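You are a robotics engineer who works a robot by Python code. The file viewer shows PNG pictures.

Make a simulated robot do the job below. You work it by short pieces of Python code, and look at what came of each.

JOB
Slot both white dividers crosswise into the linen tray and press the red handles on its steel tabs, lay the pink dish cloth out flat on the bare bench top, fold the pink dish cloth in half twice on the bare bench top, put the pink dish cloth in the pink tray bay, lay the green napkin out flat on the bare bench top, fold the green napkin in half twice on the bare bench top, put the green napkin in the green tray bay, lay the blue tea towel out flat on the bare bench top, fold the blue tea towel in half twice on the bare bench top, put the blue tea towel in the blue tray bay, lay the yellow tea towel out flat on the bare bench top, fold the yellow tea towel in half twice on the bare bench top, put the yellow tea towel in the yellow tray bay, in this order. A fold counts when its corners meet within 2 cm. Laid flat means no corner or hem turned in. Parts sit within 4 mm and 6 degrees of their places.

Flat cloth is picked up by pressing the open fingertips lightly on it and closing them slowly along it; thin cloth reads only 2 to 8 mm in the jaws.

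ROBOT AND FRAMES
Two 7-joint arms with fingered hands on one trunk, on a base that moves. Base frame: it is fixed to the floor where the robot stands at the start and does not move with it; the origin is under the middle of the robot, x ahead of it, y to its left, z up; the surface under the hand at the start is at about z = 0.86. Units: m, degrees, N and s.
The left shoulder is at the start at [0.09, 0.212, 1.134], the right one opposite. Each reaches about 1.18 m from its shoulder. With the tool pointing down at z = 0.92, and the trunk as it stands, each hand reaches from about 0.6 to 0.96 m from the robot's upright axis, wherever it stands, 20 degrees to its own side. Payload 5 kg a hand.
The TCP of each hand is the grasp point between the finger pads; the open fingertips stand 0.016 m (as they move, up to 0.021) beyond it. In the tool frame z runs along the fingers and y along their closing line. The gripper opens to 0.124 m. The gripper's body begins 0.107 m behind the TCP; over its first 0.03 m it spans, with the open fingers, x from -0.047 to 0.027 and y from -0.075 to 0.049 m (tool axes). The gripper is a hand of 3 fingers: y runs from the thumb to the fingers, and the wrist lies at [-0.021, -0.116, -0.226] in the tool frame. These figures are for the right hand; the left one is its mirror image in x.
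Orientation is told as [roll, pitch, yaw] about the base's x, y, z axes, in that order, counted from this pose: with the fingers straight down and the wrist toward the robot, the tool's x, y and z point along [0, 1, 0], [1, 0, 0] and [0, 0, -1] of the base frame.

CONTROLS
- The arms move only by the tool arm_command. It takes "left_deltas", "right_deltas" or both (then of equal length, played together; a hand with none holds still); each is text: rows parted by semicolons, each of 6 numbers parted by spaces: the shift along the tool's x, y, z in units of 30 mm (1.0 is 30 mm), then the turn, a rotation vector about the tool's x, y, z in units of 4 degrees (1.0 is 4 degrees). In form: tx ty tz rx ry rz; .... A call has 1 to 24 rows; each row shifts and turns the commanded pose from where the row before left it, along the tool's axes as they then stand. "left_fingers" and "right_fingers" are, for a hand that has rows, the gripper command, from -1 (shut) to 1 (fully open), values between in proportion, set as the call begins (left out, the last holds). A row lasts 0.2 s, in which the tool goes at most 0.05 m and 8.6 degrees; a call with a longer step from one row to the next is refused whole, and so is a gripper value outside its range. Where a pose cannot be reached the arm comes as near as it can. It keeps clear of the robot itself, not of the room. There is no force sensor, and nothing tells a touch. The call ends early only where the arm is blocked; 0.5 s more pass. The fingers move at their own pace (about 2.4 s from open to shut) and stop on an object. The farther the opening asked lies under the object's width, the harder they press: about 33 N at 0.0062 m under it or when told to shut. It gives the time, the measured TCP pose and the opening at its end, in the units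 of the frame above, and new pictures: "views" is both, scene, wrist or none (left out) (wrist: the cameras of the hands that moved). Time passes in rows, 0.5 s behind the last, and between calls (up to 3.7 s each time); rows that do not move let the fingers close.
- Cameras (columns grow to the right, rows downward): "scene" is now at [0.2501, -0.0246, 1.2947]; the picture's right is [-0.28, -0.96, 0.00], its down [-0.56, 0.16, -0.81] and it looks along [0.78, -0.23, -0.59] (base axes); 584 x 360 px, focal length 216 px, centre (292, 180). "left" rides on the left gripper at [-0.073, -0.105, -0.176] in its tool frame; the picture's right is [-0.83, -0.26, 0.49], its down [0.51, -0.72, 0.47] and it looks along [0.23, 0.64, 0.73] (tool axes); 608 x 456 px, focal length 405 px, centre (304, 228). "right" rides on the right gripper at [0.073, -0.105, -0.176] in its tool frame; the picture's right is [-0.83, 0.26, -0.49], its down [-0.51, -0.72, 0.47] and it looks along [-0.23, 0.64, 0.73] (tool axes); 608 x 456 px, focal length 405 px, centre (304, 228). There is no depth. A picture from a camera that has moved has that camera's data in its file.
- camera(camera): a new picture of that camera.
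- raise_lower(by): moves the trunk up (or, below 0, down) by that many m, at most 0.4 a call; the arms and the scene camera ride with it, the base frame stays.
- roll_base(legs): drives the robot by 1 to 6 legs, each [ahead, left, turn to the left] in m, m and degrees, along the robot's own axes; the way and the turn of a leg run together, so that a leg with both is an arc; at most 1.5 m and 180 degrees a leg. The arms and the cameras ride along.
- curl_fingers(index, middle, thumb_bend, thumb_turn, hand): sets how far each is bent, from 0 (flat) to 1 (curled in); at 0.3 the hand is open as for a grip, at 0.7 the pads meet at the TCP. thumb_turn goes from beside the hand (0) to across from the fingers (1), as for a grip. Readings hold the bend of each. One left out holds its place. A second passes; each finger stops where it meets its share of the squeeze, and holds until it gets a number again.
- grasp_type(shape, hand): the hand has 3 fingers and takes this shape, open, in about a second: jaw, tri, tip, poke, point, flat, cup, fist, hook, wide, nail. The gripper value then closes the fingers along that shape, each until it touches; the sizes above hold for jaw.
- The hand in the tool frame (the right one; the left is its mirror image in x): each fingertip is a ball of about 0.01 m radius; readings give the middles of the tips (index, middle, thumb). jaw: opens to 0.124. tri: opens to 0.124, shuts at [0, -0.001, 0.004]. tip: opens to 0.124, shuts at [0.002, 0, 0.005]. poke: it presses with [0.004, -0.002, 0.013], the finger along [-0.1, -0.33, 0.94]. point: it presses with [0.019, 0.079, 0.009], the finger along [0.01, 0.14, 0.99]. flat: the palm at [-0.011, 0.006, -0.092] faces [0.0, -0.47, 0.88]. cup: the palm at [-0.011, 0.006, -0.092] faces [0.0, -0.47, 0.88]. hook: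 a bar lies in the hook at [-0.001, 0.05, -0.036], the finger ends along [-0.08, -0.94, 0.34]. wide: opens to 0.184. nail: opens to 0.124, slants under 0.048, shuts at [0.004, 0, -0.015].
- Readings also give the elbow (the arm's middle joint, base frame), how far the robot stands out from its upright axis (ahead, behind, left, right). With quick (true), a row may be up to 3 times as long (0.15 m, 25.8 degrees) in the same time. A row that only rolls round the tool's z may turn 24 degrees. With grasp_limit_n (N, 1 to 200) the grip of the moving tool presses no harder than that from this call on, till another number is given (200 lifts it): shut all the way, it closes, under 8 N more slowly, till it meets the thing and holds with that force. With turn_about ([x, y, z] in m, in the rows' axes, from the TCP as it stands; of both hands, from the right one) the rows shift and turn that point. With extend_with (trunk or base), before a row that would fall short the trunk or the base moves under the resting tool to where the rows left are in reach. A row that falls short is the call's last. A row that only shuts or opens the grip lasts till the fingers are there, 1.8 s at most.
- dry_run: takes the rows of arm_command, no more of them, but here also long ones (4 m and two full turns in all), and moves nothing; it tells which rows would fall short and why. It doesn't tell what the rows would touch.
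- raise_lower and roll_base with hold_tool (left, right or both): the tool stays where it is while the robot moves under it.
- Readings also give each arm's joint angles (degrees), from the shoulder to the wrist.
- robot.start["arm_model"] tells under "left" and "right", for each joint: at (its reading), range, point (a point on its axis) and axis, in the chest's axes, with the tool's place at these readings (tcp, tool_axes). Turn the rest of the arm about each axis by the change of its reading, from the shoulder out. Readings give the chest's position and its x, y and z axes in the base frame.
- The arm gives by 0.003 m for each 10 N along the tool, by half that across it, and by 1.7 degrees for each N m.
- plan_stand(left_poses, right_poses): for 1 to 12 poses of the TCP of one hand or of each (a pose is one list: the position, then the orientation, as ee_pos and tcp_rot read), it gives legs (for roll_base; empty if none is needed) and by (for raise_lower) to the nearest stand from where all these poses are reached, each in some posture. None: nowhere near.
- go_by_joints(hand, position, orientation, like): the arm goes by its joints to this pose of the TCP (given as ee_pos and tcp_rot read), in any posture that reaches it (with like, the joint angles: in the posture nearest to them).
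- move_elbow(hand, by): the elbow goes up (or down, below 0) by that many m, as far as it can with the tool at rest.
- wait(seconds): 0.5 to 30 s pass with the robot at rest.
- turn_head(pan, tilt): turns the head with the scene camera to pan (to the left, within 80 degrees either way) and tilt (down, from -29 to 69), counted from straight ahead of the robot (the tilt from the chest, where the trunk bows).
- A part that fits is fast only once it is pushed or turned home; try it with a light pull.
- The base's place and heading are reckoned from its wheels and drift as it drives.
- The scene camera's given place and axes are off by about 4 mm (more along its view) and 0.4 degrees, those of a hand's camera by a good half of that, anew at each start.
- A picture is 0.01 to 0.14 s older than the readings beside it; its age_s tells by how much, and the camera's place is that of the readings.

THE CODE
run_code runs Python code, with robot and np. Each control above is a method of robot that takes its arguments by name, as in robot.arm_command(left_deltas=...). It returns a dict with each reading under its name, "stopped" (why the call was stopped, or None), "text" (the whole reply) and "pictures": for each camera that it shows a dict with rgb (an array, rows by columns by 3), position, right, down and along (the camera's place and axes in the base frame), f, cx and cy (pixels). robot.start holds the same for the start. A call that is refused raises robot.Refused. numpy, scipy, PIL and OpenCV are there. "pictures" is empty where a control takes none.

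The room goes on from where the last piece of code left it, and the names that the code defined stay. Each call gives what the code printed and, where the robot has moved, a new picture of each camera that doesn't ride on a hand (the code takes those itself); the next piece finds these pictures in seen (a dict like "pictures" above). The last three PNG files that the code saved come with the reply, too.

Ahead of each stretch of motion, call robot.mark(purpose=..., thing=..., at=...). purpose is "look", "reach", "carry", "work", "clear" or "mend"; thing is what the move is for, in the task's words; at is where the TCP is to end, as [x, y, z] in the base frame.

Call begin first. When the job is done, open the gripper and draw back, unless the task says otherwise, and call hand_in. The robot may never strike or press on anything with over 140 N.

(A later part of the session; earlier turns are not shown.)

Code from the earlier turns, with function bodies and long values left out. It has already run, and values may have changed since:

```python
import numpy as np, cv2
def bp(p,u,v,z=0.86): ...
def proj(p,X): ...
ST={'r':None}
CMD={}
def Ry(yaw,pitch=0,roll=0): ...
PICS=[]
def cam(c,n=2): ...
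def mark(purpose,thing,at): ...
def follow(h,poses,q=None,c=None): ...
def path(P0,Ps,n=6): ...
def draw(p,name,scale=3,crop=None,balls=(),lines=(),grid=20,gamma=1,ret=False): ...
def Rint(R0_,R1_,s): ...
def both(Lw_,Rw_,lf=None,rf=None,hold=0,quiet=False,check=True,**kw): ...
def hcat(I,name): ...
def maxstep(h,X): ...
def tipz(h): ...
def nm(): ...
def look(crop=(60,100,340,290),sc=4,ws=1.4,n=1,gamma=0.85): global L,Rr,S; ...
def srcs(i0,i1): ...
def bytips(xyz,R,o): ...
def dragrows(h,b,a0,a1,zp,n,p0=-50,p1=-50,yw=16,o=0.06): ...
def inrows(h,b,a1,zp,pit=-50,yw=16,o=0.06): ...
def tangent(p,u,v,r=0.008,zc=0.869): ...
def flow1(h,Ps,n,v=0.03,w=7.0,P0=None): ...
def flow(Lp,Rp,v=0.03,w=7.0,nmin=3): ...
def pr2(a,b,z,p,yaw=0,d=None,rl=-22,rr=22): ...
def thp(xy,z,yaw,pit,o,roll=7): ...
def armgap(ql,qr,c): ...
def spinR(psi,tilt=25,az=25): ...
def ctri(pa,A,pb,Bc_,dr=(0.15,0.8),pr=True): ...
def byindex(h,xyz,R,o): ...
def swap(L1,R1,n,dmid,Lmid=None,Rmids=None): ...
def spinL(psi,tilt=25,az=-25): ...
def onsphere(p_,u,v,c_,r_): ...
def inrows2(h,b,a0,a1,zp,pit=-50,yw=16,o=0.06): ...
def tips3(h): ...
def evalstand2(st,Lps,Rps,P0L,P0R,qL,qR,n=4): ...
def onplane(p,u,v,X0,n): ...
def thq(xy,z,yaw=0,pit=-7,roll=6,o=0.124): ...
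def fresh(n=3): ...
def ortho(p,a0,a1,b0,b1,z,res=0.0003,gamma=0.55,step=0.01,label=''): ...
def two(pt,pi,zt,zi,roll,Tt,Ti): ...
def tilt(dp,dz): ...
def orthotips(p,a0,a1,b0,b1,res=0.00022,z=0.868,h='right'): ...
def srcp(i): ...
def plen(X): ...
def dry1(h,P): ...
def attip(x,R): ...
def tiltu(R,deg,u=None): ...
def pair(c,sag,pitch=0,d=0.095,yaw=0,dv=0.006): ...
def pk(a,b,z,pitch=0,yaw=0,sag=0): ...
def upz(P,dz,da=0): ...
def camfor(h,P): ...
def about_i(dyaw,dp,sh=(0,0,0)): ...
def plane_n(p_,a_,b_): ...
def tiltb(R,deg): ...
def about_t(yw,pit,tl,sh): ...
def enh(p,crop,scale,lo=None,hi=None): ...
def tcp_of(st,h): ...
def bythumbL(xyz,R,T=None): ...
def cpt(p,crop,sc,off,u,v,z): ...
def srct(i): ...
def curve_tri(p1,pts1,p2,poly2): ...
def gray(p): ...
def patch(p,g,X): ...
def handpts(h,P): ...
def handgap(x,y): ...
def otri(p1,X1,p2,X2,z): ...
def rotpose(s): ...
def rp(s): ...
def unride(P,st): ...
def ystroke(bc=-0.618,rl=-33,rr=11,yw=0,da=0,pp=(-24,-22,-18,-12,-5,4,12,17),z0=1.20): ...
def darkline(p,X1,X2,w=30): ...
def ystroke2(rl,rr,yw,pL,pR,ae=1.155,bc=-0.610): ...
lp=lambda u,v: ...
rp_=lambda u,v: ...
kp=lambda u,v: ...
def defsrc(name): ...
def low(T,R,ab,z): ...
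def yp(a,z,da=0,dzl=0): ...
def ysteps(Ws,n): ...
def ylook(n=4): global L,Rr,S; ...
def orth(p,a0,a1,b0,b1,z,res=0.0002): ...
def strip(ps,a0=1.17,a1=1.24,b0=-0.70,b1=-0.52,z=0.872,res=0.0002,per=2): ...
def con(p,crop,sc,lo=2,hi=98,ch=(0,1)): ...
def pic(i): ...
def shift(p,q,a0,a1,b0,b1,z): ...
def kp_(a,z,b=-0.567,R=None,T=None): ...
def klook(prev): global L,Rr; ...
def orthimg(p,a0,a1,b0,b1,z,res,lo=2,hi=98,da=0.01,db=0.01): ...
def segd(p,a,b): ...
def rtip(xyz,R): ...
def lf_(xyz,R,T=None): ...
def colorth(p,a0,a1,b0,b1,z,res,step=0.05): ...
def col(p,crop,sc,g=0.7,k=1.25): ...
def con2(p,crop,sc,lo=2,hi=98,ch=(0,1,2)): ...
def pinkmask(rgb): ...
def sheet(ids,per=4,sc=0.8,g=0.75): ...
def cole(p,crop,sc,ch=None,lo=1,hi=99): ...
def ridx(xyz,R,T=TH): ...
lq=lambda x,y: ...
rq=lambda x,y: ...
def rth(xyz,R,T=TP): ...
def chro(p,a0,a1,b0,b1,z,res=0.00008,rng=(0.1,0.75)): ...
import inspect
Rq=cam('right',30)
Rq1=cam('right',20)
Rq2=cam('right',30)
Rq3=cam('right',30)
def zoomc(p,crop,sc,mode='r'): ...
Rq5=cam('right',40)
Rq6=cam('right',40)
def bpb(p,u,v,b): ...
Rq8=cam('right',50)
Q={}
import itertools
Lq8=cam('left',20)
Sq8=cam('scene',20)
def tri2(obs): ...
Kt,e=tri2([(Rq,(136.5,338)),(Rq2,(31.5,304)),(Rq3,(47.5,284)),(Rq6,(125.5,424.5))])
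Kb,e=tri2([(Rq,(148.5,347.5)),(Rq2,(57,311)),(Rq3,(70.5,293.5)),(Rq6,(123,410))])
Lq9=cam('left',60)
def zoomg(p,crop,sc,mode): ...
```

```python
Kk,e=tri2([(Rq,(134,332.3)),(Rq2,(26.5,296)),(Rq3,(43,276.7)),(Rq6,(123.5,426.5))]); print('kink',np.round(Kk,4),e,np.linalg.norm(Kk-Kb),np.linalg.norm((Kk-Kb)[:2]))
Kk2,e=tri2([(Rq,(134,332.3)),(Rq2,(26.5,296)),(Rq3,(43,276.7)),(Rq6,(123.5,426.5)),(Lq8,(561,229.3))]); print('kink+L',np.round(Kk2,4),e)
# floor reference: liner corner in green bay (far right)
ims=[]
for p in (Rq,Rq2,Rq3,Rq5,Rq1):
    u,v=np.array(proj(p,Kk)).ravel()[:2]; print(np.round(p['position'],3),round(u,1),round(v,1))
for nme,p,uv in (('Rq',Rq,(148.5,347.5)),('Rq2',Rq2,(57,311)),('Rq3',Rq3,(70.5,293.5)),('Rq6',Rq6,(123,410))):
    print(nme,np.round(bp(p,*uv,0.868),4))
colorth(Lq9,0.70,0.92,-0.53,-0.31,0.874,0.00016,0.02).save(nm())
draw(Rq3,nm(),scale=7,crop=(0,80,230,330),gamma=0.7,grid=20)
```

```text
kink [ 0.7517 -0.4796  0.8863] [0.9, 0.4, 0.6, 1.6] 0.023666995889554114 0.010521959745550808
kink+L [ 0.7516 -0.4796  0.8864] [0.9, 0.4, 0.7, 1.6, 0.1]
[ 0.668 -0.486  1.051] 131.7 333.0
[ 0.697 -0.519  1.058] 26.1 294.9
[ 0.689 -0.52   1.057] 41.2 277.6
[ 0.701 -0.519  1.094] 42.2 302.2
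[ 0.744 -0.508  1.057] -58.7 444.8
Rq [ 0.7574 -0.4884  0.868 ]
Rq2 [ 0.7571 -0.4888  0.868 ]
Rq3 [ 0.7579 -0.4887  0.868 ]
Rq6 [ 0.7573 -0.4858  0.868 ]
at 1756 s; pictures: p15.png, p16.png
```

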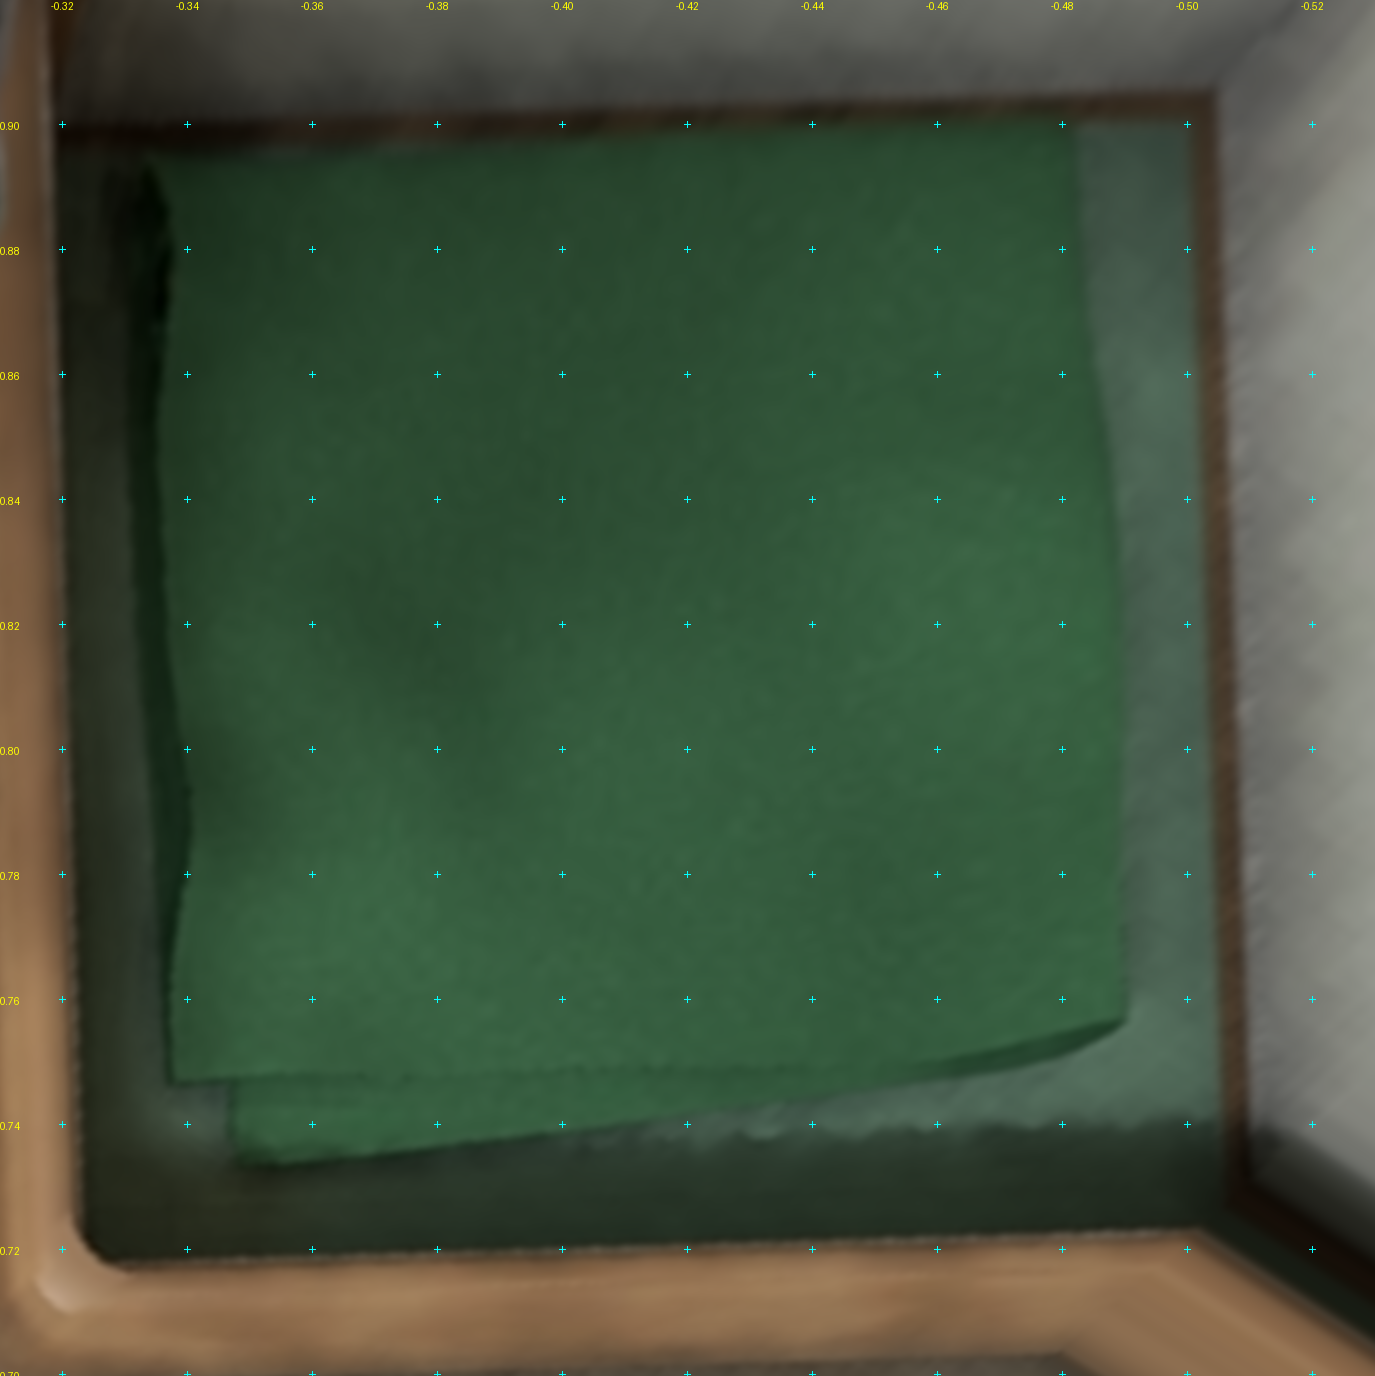

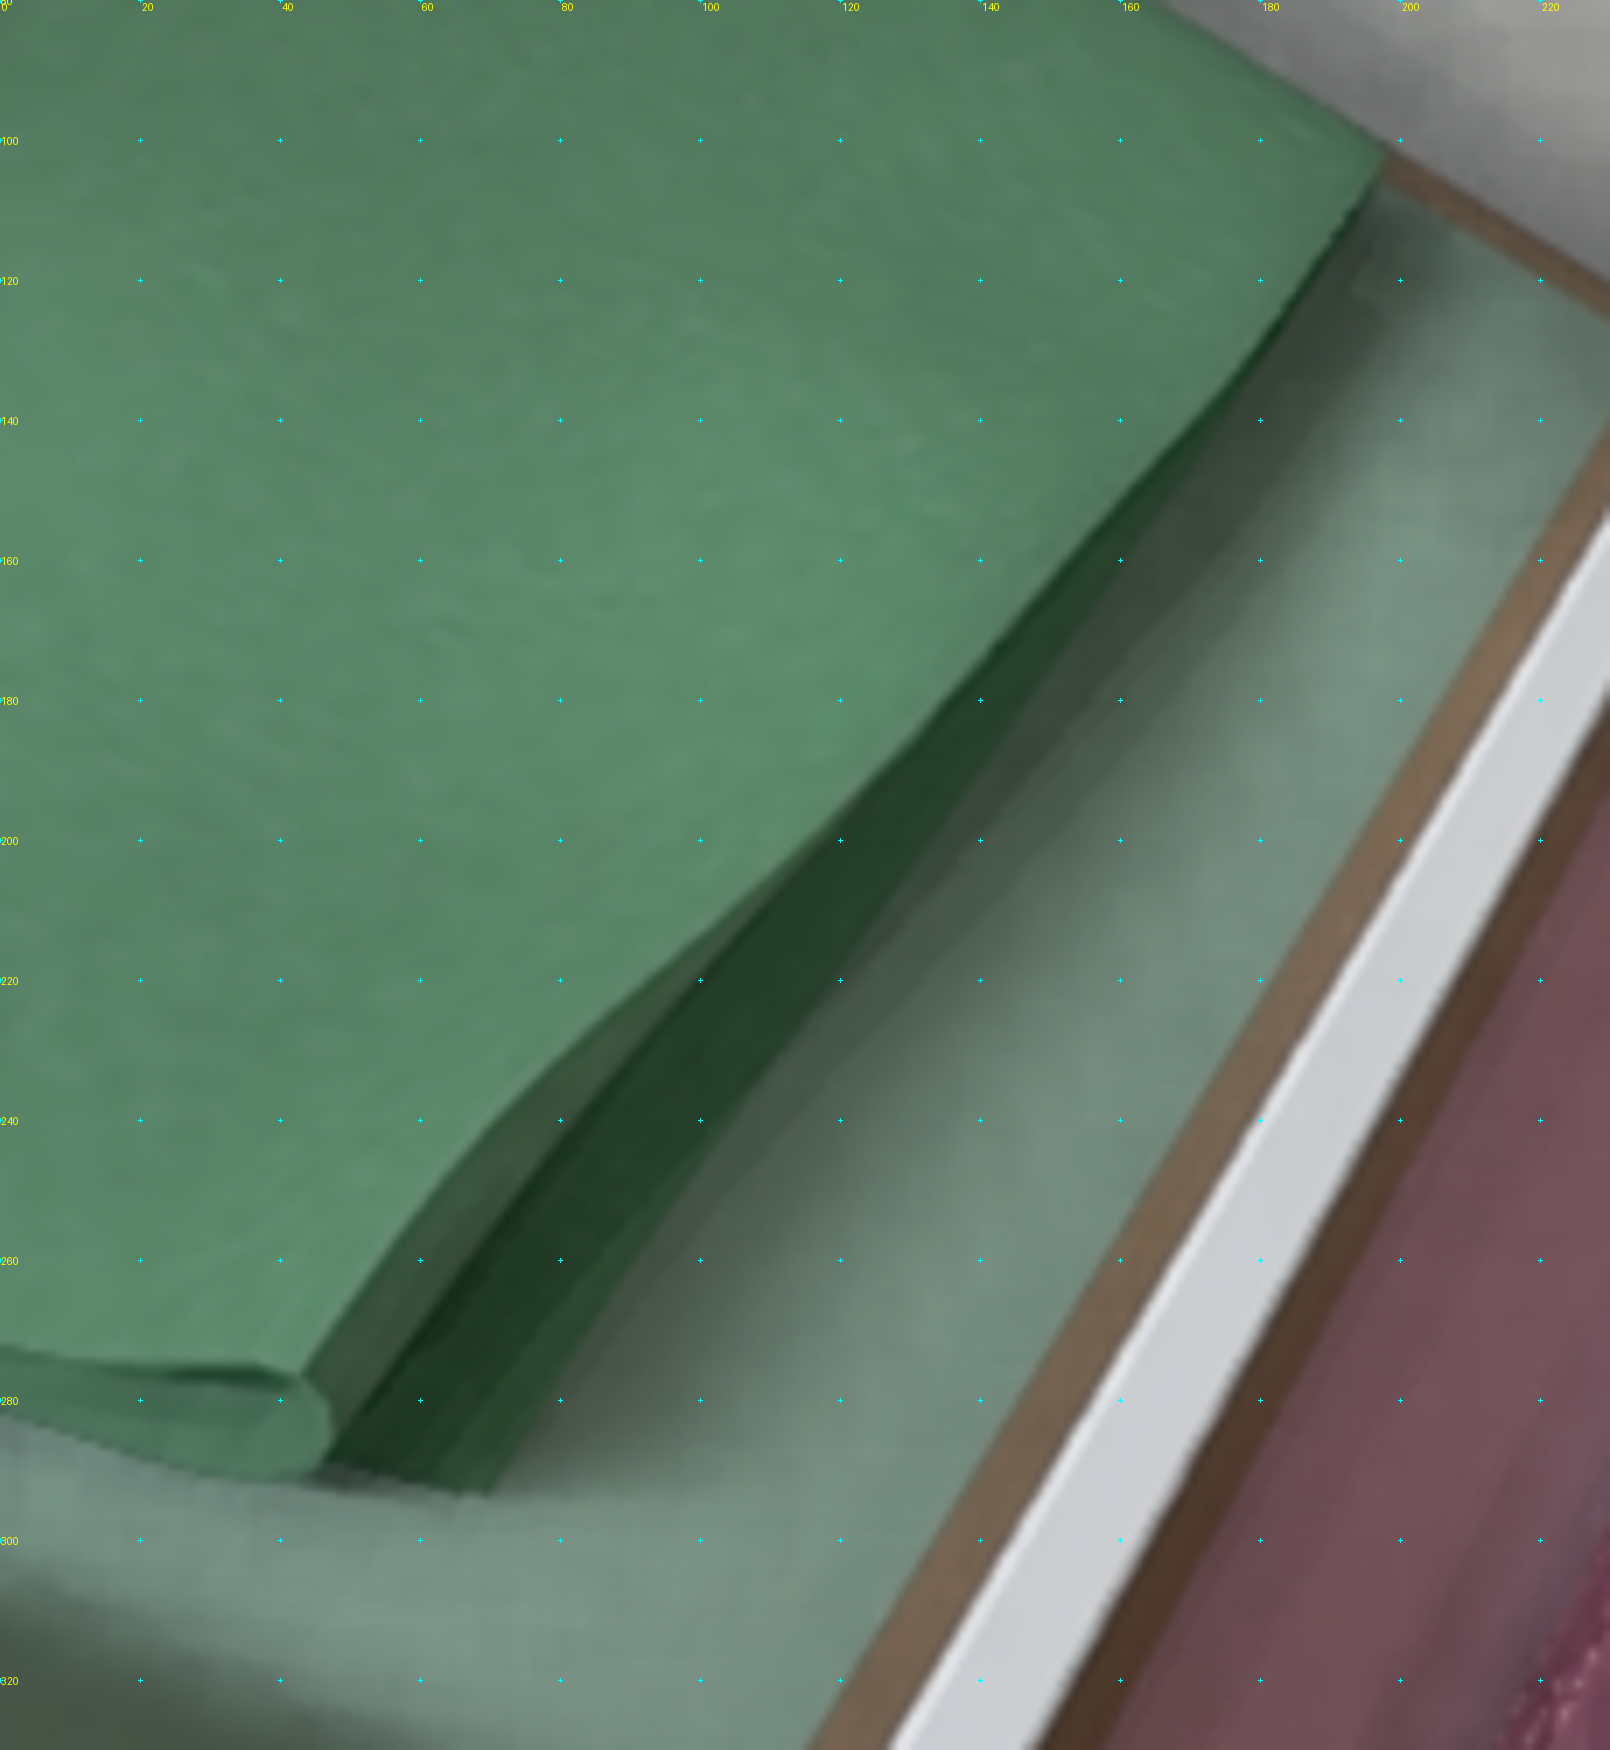

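```python
Tn=np.array(ST['r']['right_fingertips']); print(Tn, defsrc('handgap'))
Rg=Ry(-76,-8,-3)
pts=[(-0.456,0.915),(-0.458,0.902),(-0.462,0.8945),(-0.468,0.8925),(-0.474,0.8922),(-0.479,0.8910),(-0.483,0.8882),(-0.4855,0.8845),(-0.4862,0.8815),(-0.4862,0.8810)]
Ps=[rth((0.761,b,z),Rg,Tn) for b,z in pts]
for P in (Ps[0],Ps[-1]): print([np.round(P[0]+P[1]@t,4).tolist() for t in Tn],'wrist',np.round(P[0]+P[1]@np.array([-0.021,-0.116,-0.226]),3),'cam',np.round(camfor('right',P)['position'],3))
p0,R0=CMD['right']
H1=rth((0.735,-0.466,0.952),Rint(R0,Rg,0.8),Tn); H2=rth((0.756,-0.457,0.935),Rg,Tn)
rows=path((p0,R0),[H1],4)+[H2]+Ps
print(maxstep('right',rows))
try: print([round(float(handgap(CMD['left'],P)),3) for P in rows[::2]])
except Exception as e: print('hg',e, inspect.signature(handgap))
for q,e,el in follow('right',rows)[::4]: print(np.round(q),np.round(e,4),np.round(el,3))
print(tipz('left'), ST['r']['left_elbow'])
```

```text
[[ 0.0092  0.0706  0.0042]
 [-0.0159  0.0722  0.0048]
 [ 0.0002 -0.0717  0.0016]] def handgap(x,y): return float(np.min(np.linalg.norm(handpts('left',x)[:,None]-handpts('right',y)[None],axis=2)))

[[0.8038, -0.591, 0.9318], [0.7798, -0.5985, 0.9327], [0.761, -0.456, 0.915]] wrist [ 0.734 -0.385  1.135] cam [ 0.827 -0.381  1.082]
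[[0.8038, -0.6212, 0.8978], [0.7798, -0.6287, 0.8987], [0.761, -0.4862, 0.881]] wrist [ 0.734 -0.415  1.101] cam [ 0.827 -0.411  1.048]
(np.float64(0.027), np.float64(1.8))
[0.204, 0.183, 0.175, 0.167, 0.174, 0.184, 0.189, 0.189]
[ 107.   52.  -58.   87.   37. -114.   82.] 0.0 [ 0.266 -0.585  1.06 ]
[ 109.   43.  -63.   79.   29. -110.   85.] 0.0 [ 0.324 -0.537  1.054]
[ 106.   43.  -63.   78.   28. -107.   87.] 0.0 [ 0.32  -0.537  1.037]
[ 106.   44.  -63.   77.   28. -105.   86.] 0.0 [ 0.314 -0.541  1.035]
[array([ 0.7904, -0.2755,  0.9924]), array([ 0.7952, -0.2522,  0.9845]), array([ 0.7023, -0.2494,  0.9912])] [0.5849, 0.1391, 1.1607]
at 1756 s; pictures: none, as the robot has not moved
```

```python
mark('work','green napkin',Ps[-1][0])
both(None,rows,quiet=True)
print(tipz('right'))
Lg1=cam('left',20); Rg1=cam('right',20)
E=[rth((0.761,-0.4862,0.886),Rg,Tn),rth((0.760,-0.486,0.902),Rg,Tn),rth((0.750,-0.484,0.928),Rg,Tn),rth((0.728,-0.482,0.946),Rg,Tn),rth((0.703,-0.480,0.954),Rg,Tn),rth((0.690,-0.480,0.956),Rg,Tn)]
mark('clear','green napkin',E[-1][0])
both(None,E,quiet=True)
Lg2=cam('left',30); Rg2=cam('right',30)
hcat([draw(p,None,scale=3.3,crop=(310,130,608,380),gamma=0.7,grid=20,ret=True) for p in (Lg1,Lg2)],nm())
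hcat([draw(p,None,scale=1.6,gamma=0.7,grid=40,ret=True) for p in (Rg1,Rg2)],nm())
colorth(Lg2,0.70,0.92,-0.53,-0.31,0.874,0.00016,0.02).save(nm())
```

```text
[array([ 0.8033, -0.6226,  0.8986]), array([ 0.7793, -0.6301,  0.8995]), array([ 0.761 , -0.4875,  0.8821])]
at 1761 s; pictures: scene, p17.png, p18.png, p19.png
```

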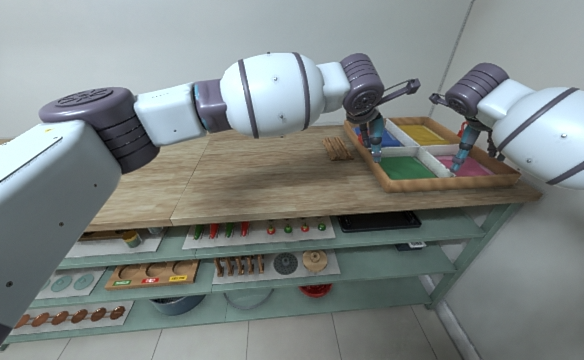

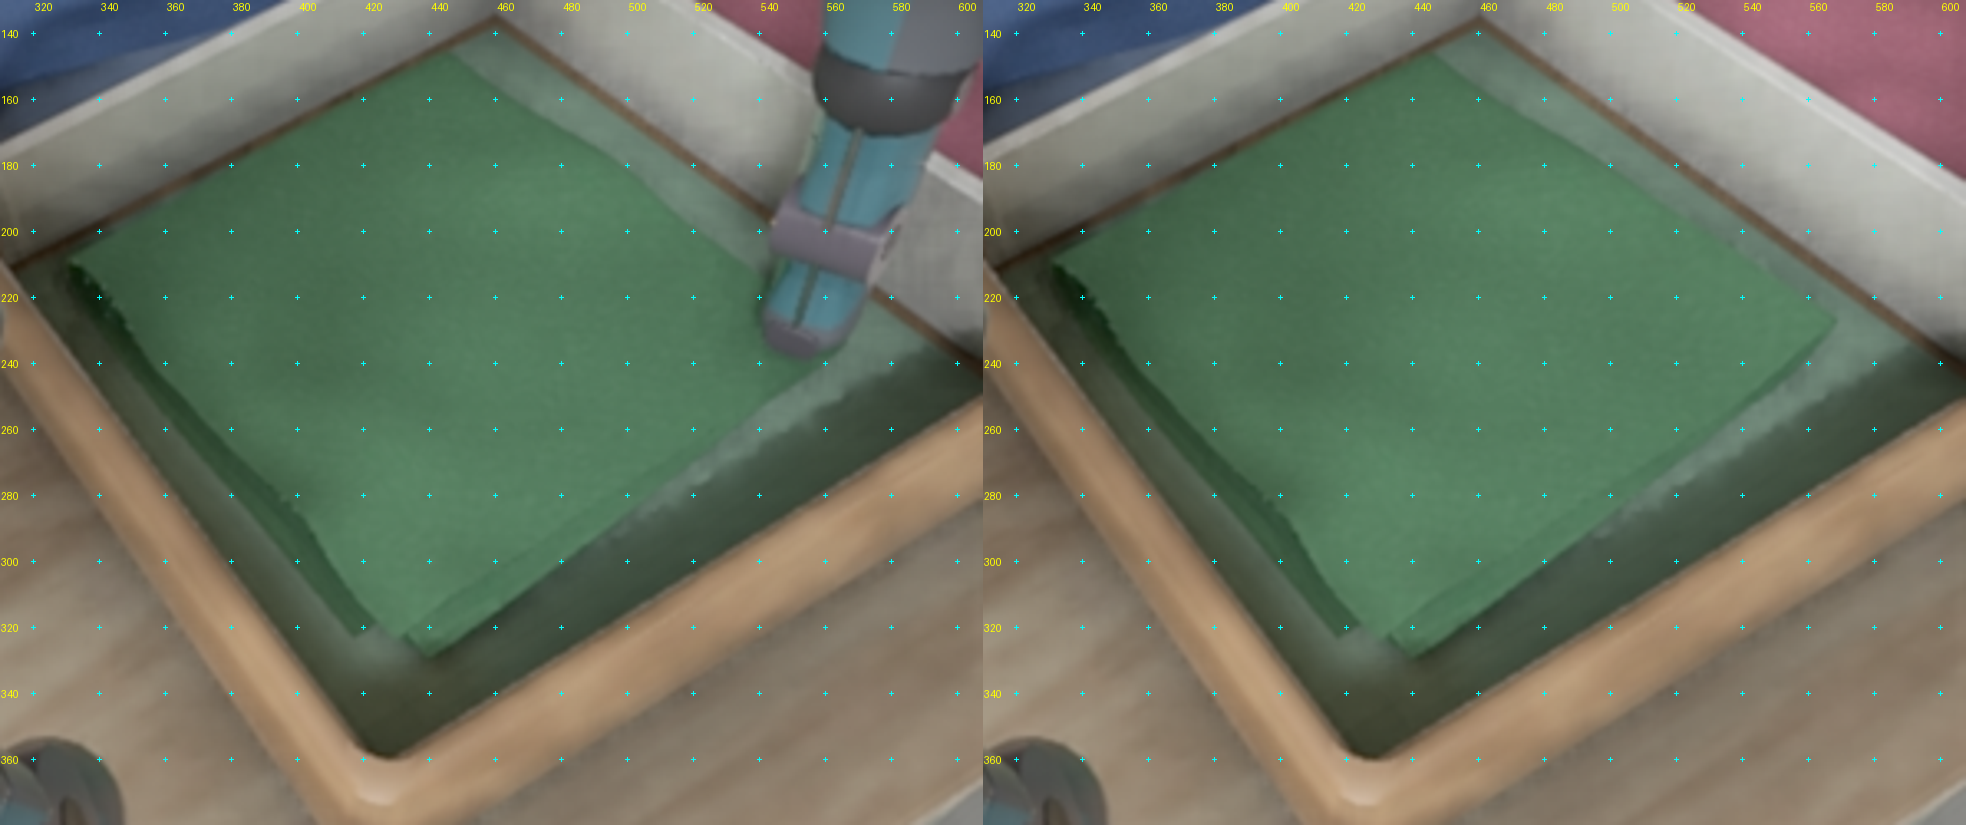

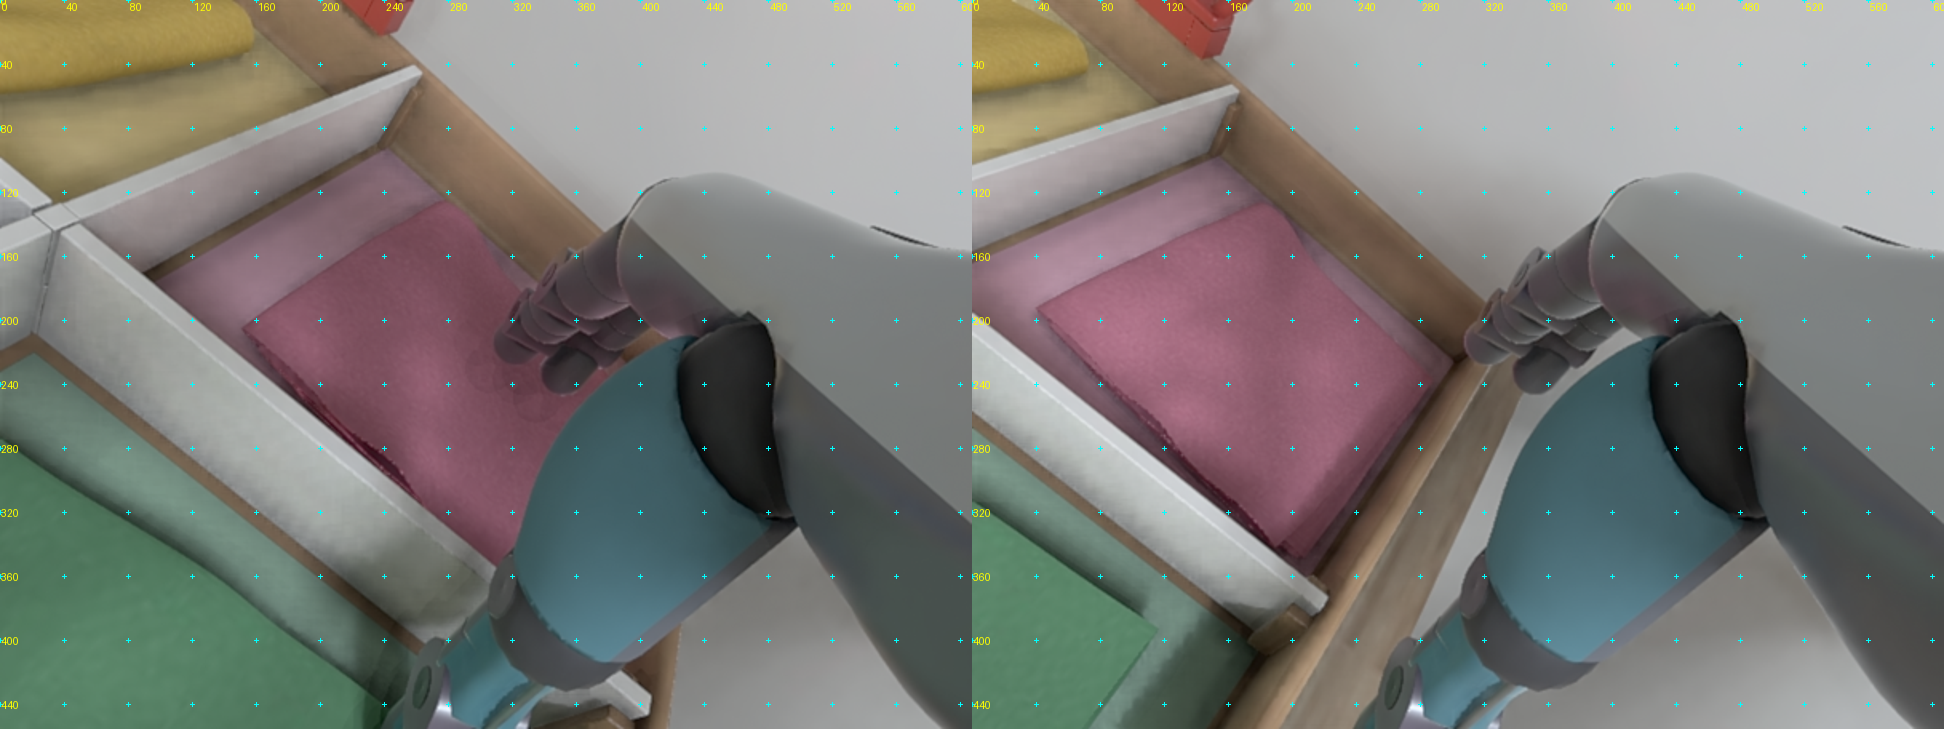

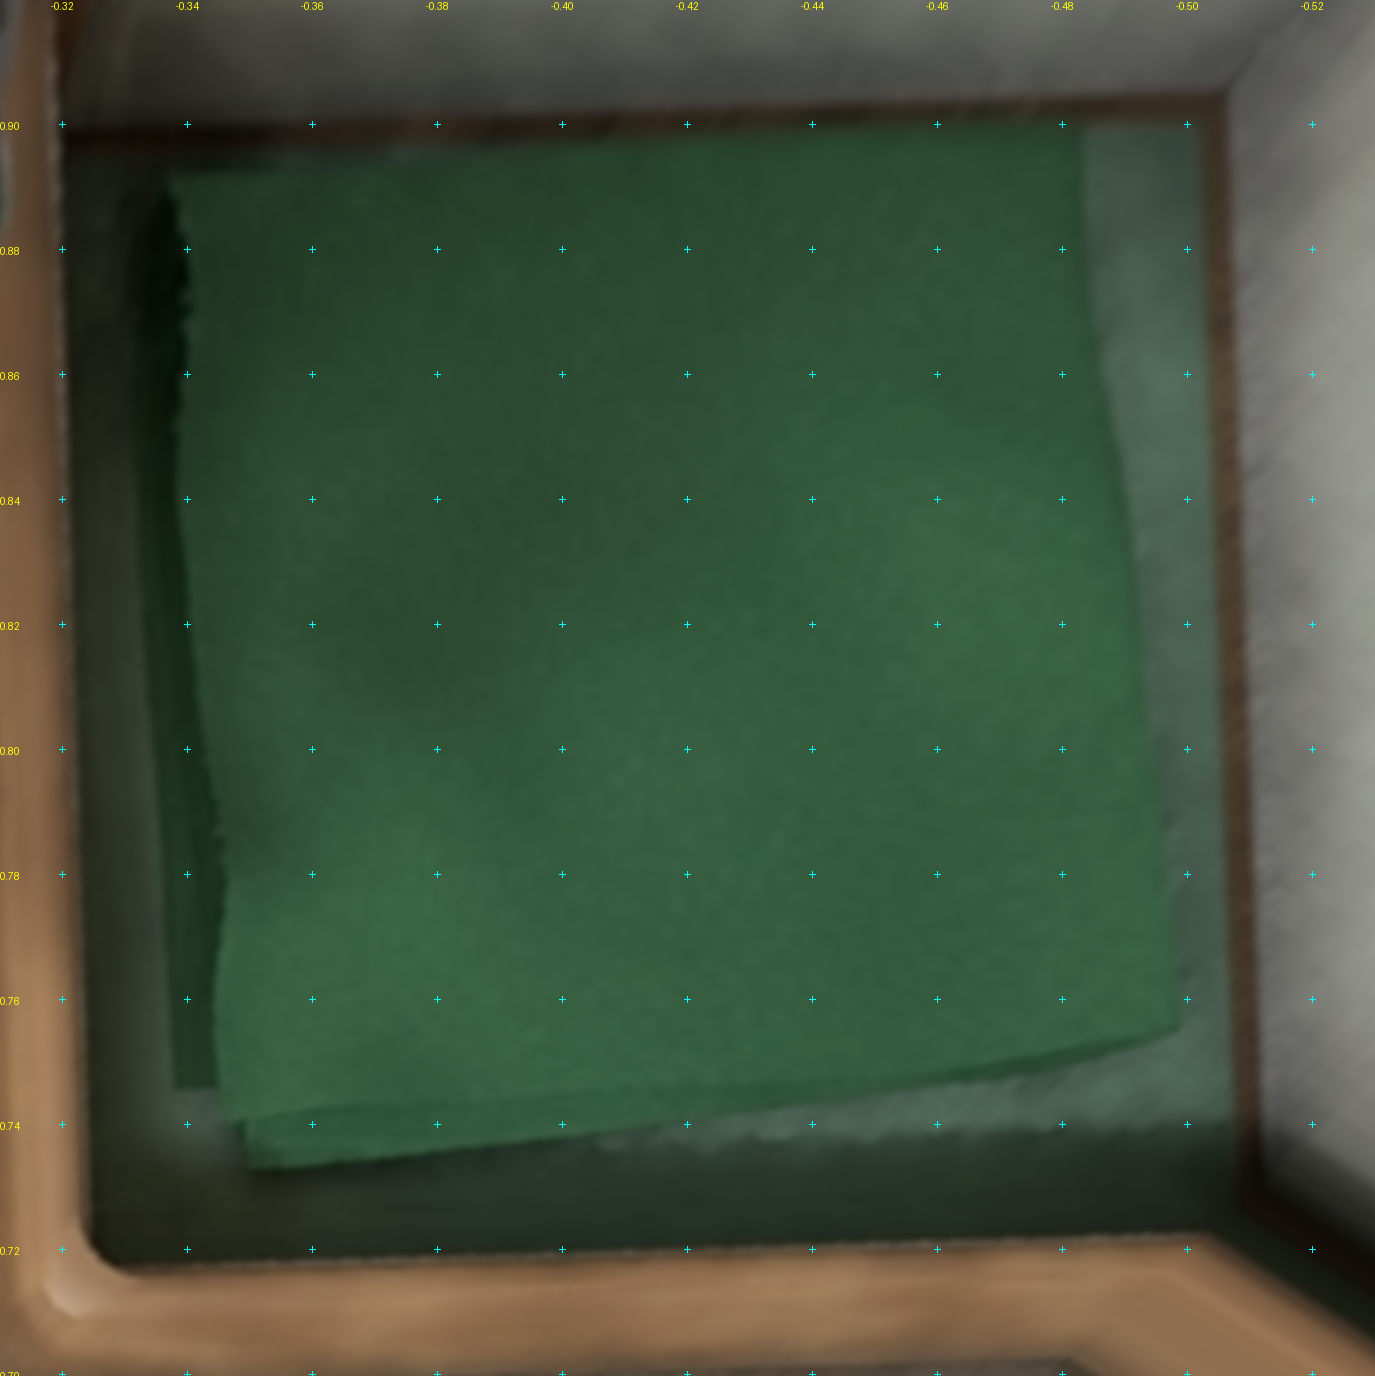

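```python
Lg3=cam('left',60)
hcat([zoomg(Lg3,(400,295,466,345),10,m) for m in 'gc']+[draw(Lg3,None,scale=10,crop=(400,295,466,345),gamma=0.6,grid=10,ret=True)],nm())
hcat([draw(Lg3,None,scale=11,crop=(515,200,595,270),gamma=0.7,grid=10,ret=True),draw(Rg2,None,scale=11,crop=(60,360,140,430),gamma=0.7,grid=10,ret=True)],nm())
```

```text
at 1761 s; pictures: p20.png, p21.png
```

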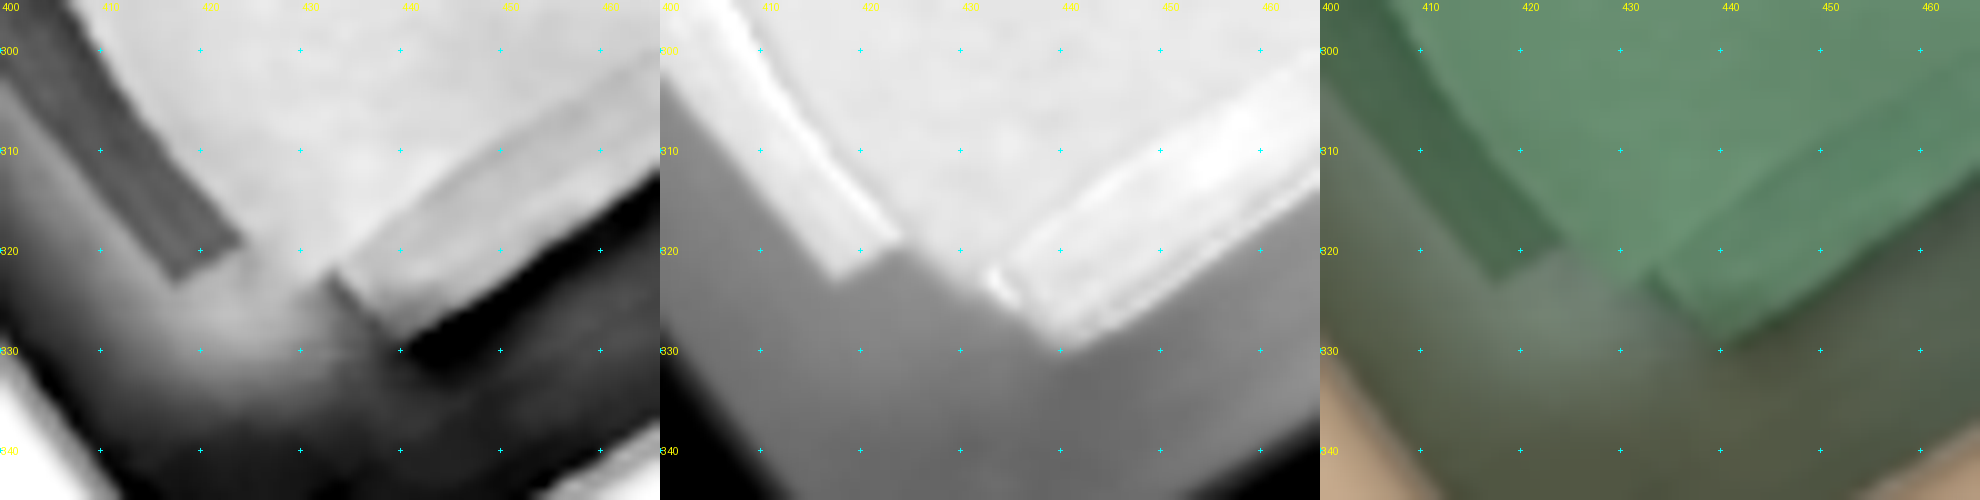

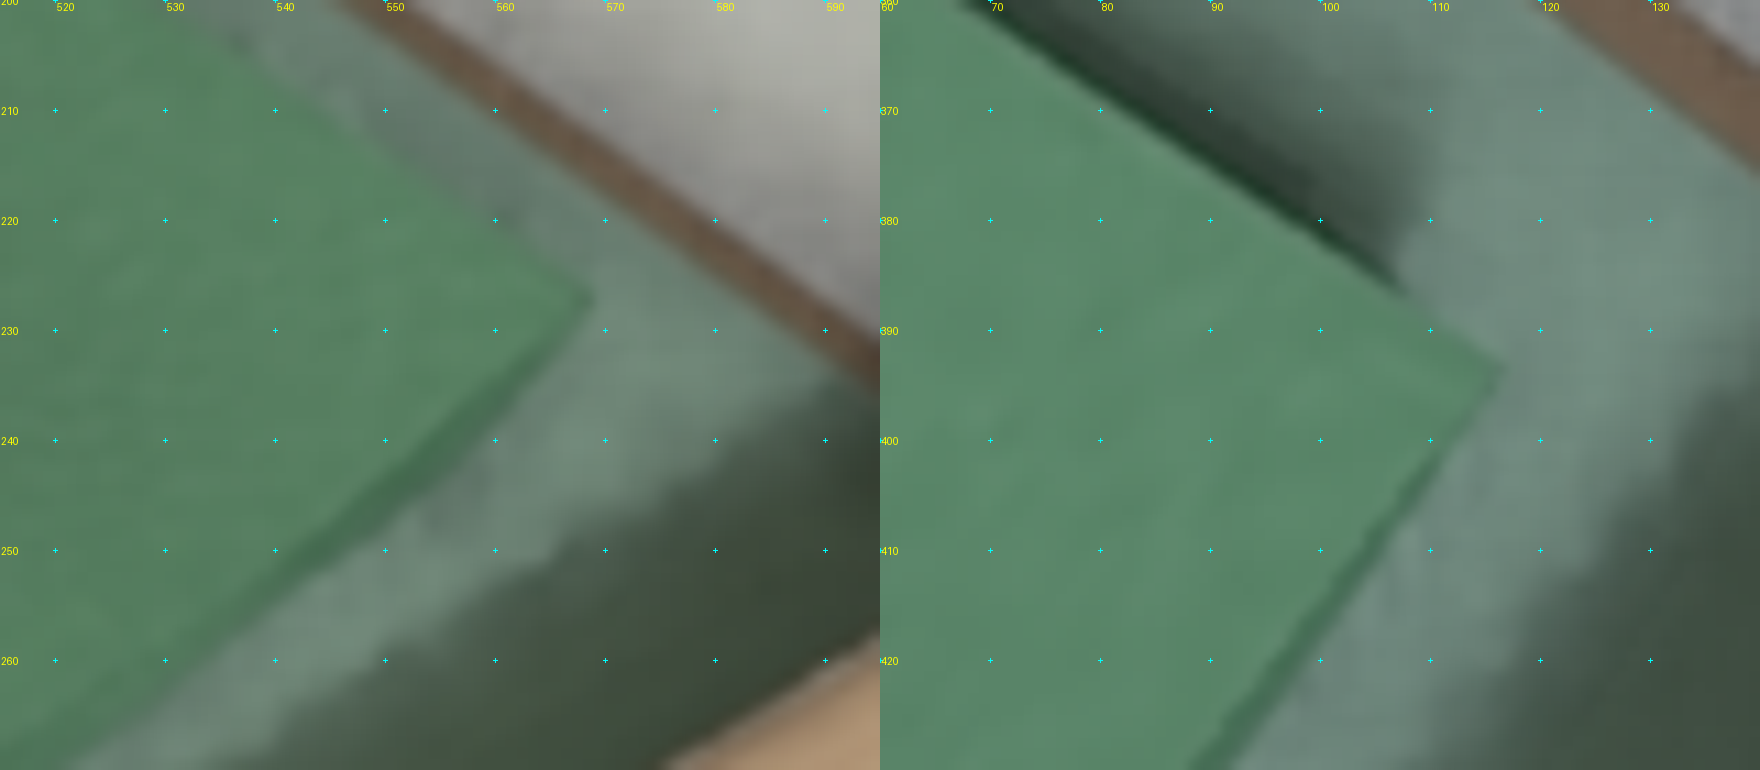

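```python
K2,e=tri2([(Lg3,(569,227)),(Rg2,(117,393))]); print('K top',np.round(K2,4),e,'to bottom',np.round(np.linalg.norm(K2-np.array([0.7575,-0.4875,0.868])),4))
for z4,z2 in ((0.868,0.868),(0.868,0.870),(0.868,0.873),(0.869,0.876)):
    c4=bp(Lg3,417.5,323.7,z4); c2=bp(Lg3,440,330.5,z2); c1=bp(Lg3,430,324.7,z2+0.002)
    print(np.round(c4,4),np.round(c2,4),np.round(c1,4),'l2l4',np.round(np.linalg.norm(c4-c2),4),'l1l2',np.round(np.linalg.norm(c1-c2),4),'l1l4',np.round(np.linalg.norm(c1-c4),4))
hcat([draw(Lg3,None,scale=6,crop=(235,35,405,175),gamma=0.7,grid=10,ret=True),draw(Rq,None,scale=6,crop=(160,0,310,140),gamma=0.7,grid=10,ret=True)],nm())
X,e=tri2([(Rq,(251,69)),(Lg3,(388,93)),(Rq1,(198,27))]); print('blue hump',np.round(X,4),e)
```

```text
K top [ 0.7519 -0.4916  0.8819] [0.5, 0.5] to bottom 0.0155
[ 0.7473 -0.3396  0.868 ] [ 0.7339 -0.3511  0.868 ] [ 0.741  -0.3468  0.87  ] l2l4 0.0176 l1l2 0.0085 l1l4 0.0098
[ 0.7473 -0.3396  0.868 ] [ 0.7332 -0.3505  0.87  ] [ 0.7403 -0.3462  0.872 ] l2l4 0.0178 l1l2 0.0085 l1l4 0.0104
[ 0.7473 -0.3396  0.868 ] [ 0.7323 -0.3495  0.873 ] [ 0.7393 -0.3452  0.875 ] l2l4 0.0186 l1l2 0.0084 l1l4 0.012
[ 0.7469 -0.3393  0.869 ] [ 0.7313 -0.3484  0.876 ] [ 0.7382 -0.3442  0.878 ] l2l4 0.0194 l1l2 0.0083 l1l4 0.0134
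blue hump [ 0.9889 -0.468   0.9007] [0.3, 0.7, 0.8]
at 1761 s; pictures: p22.png
```

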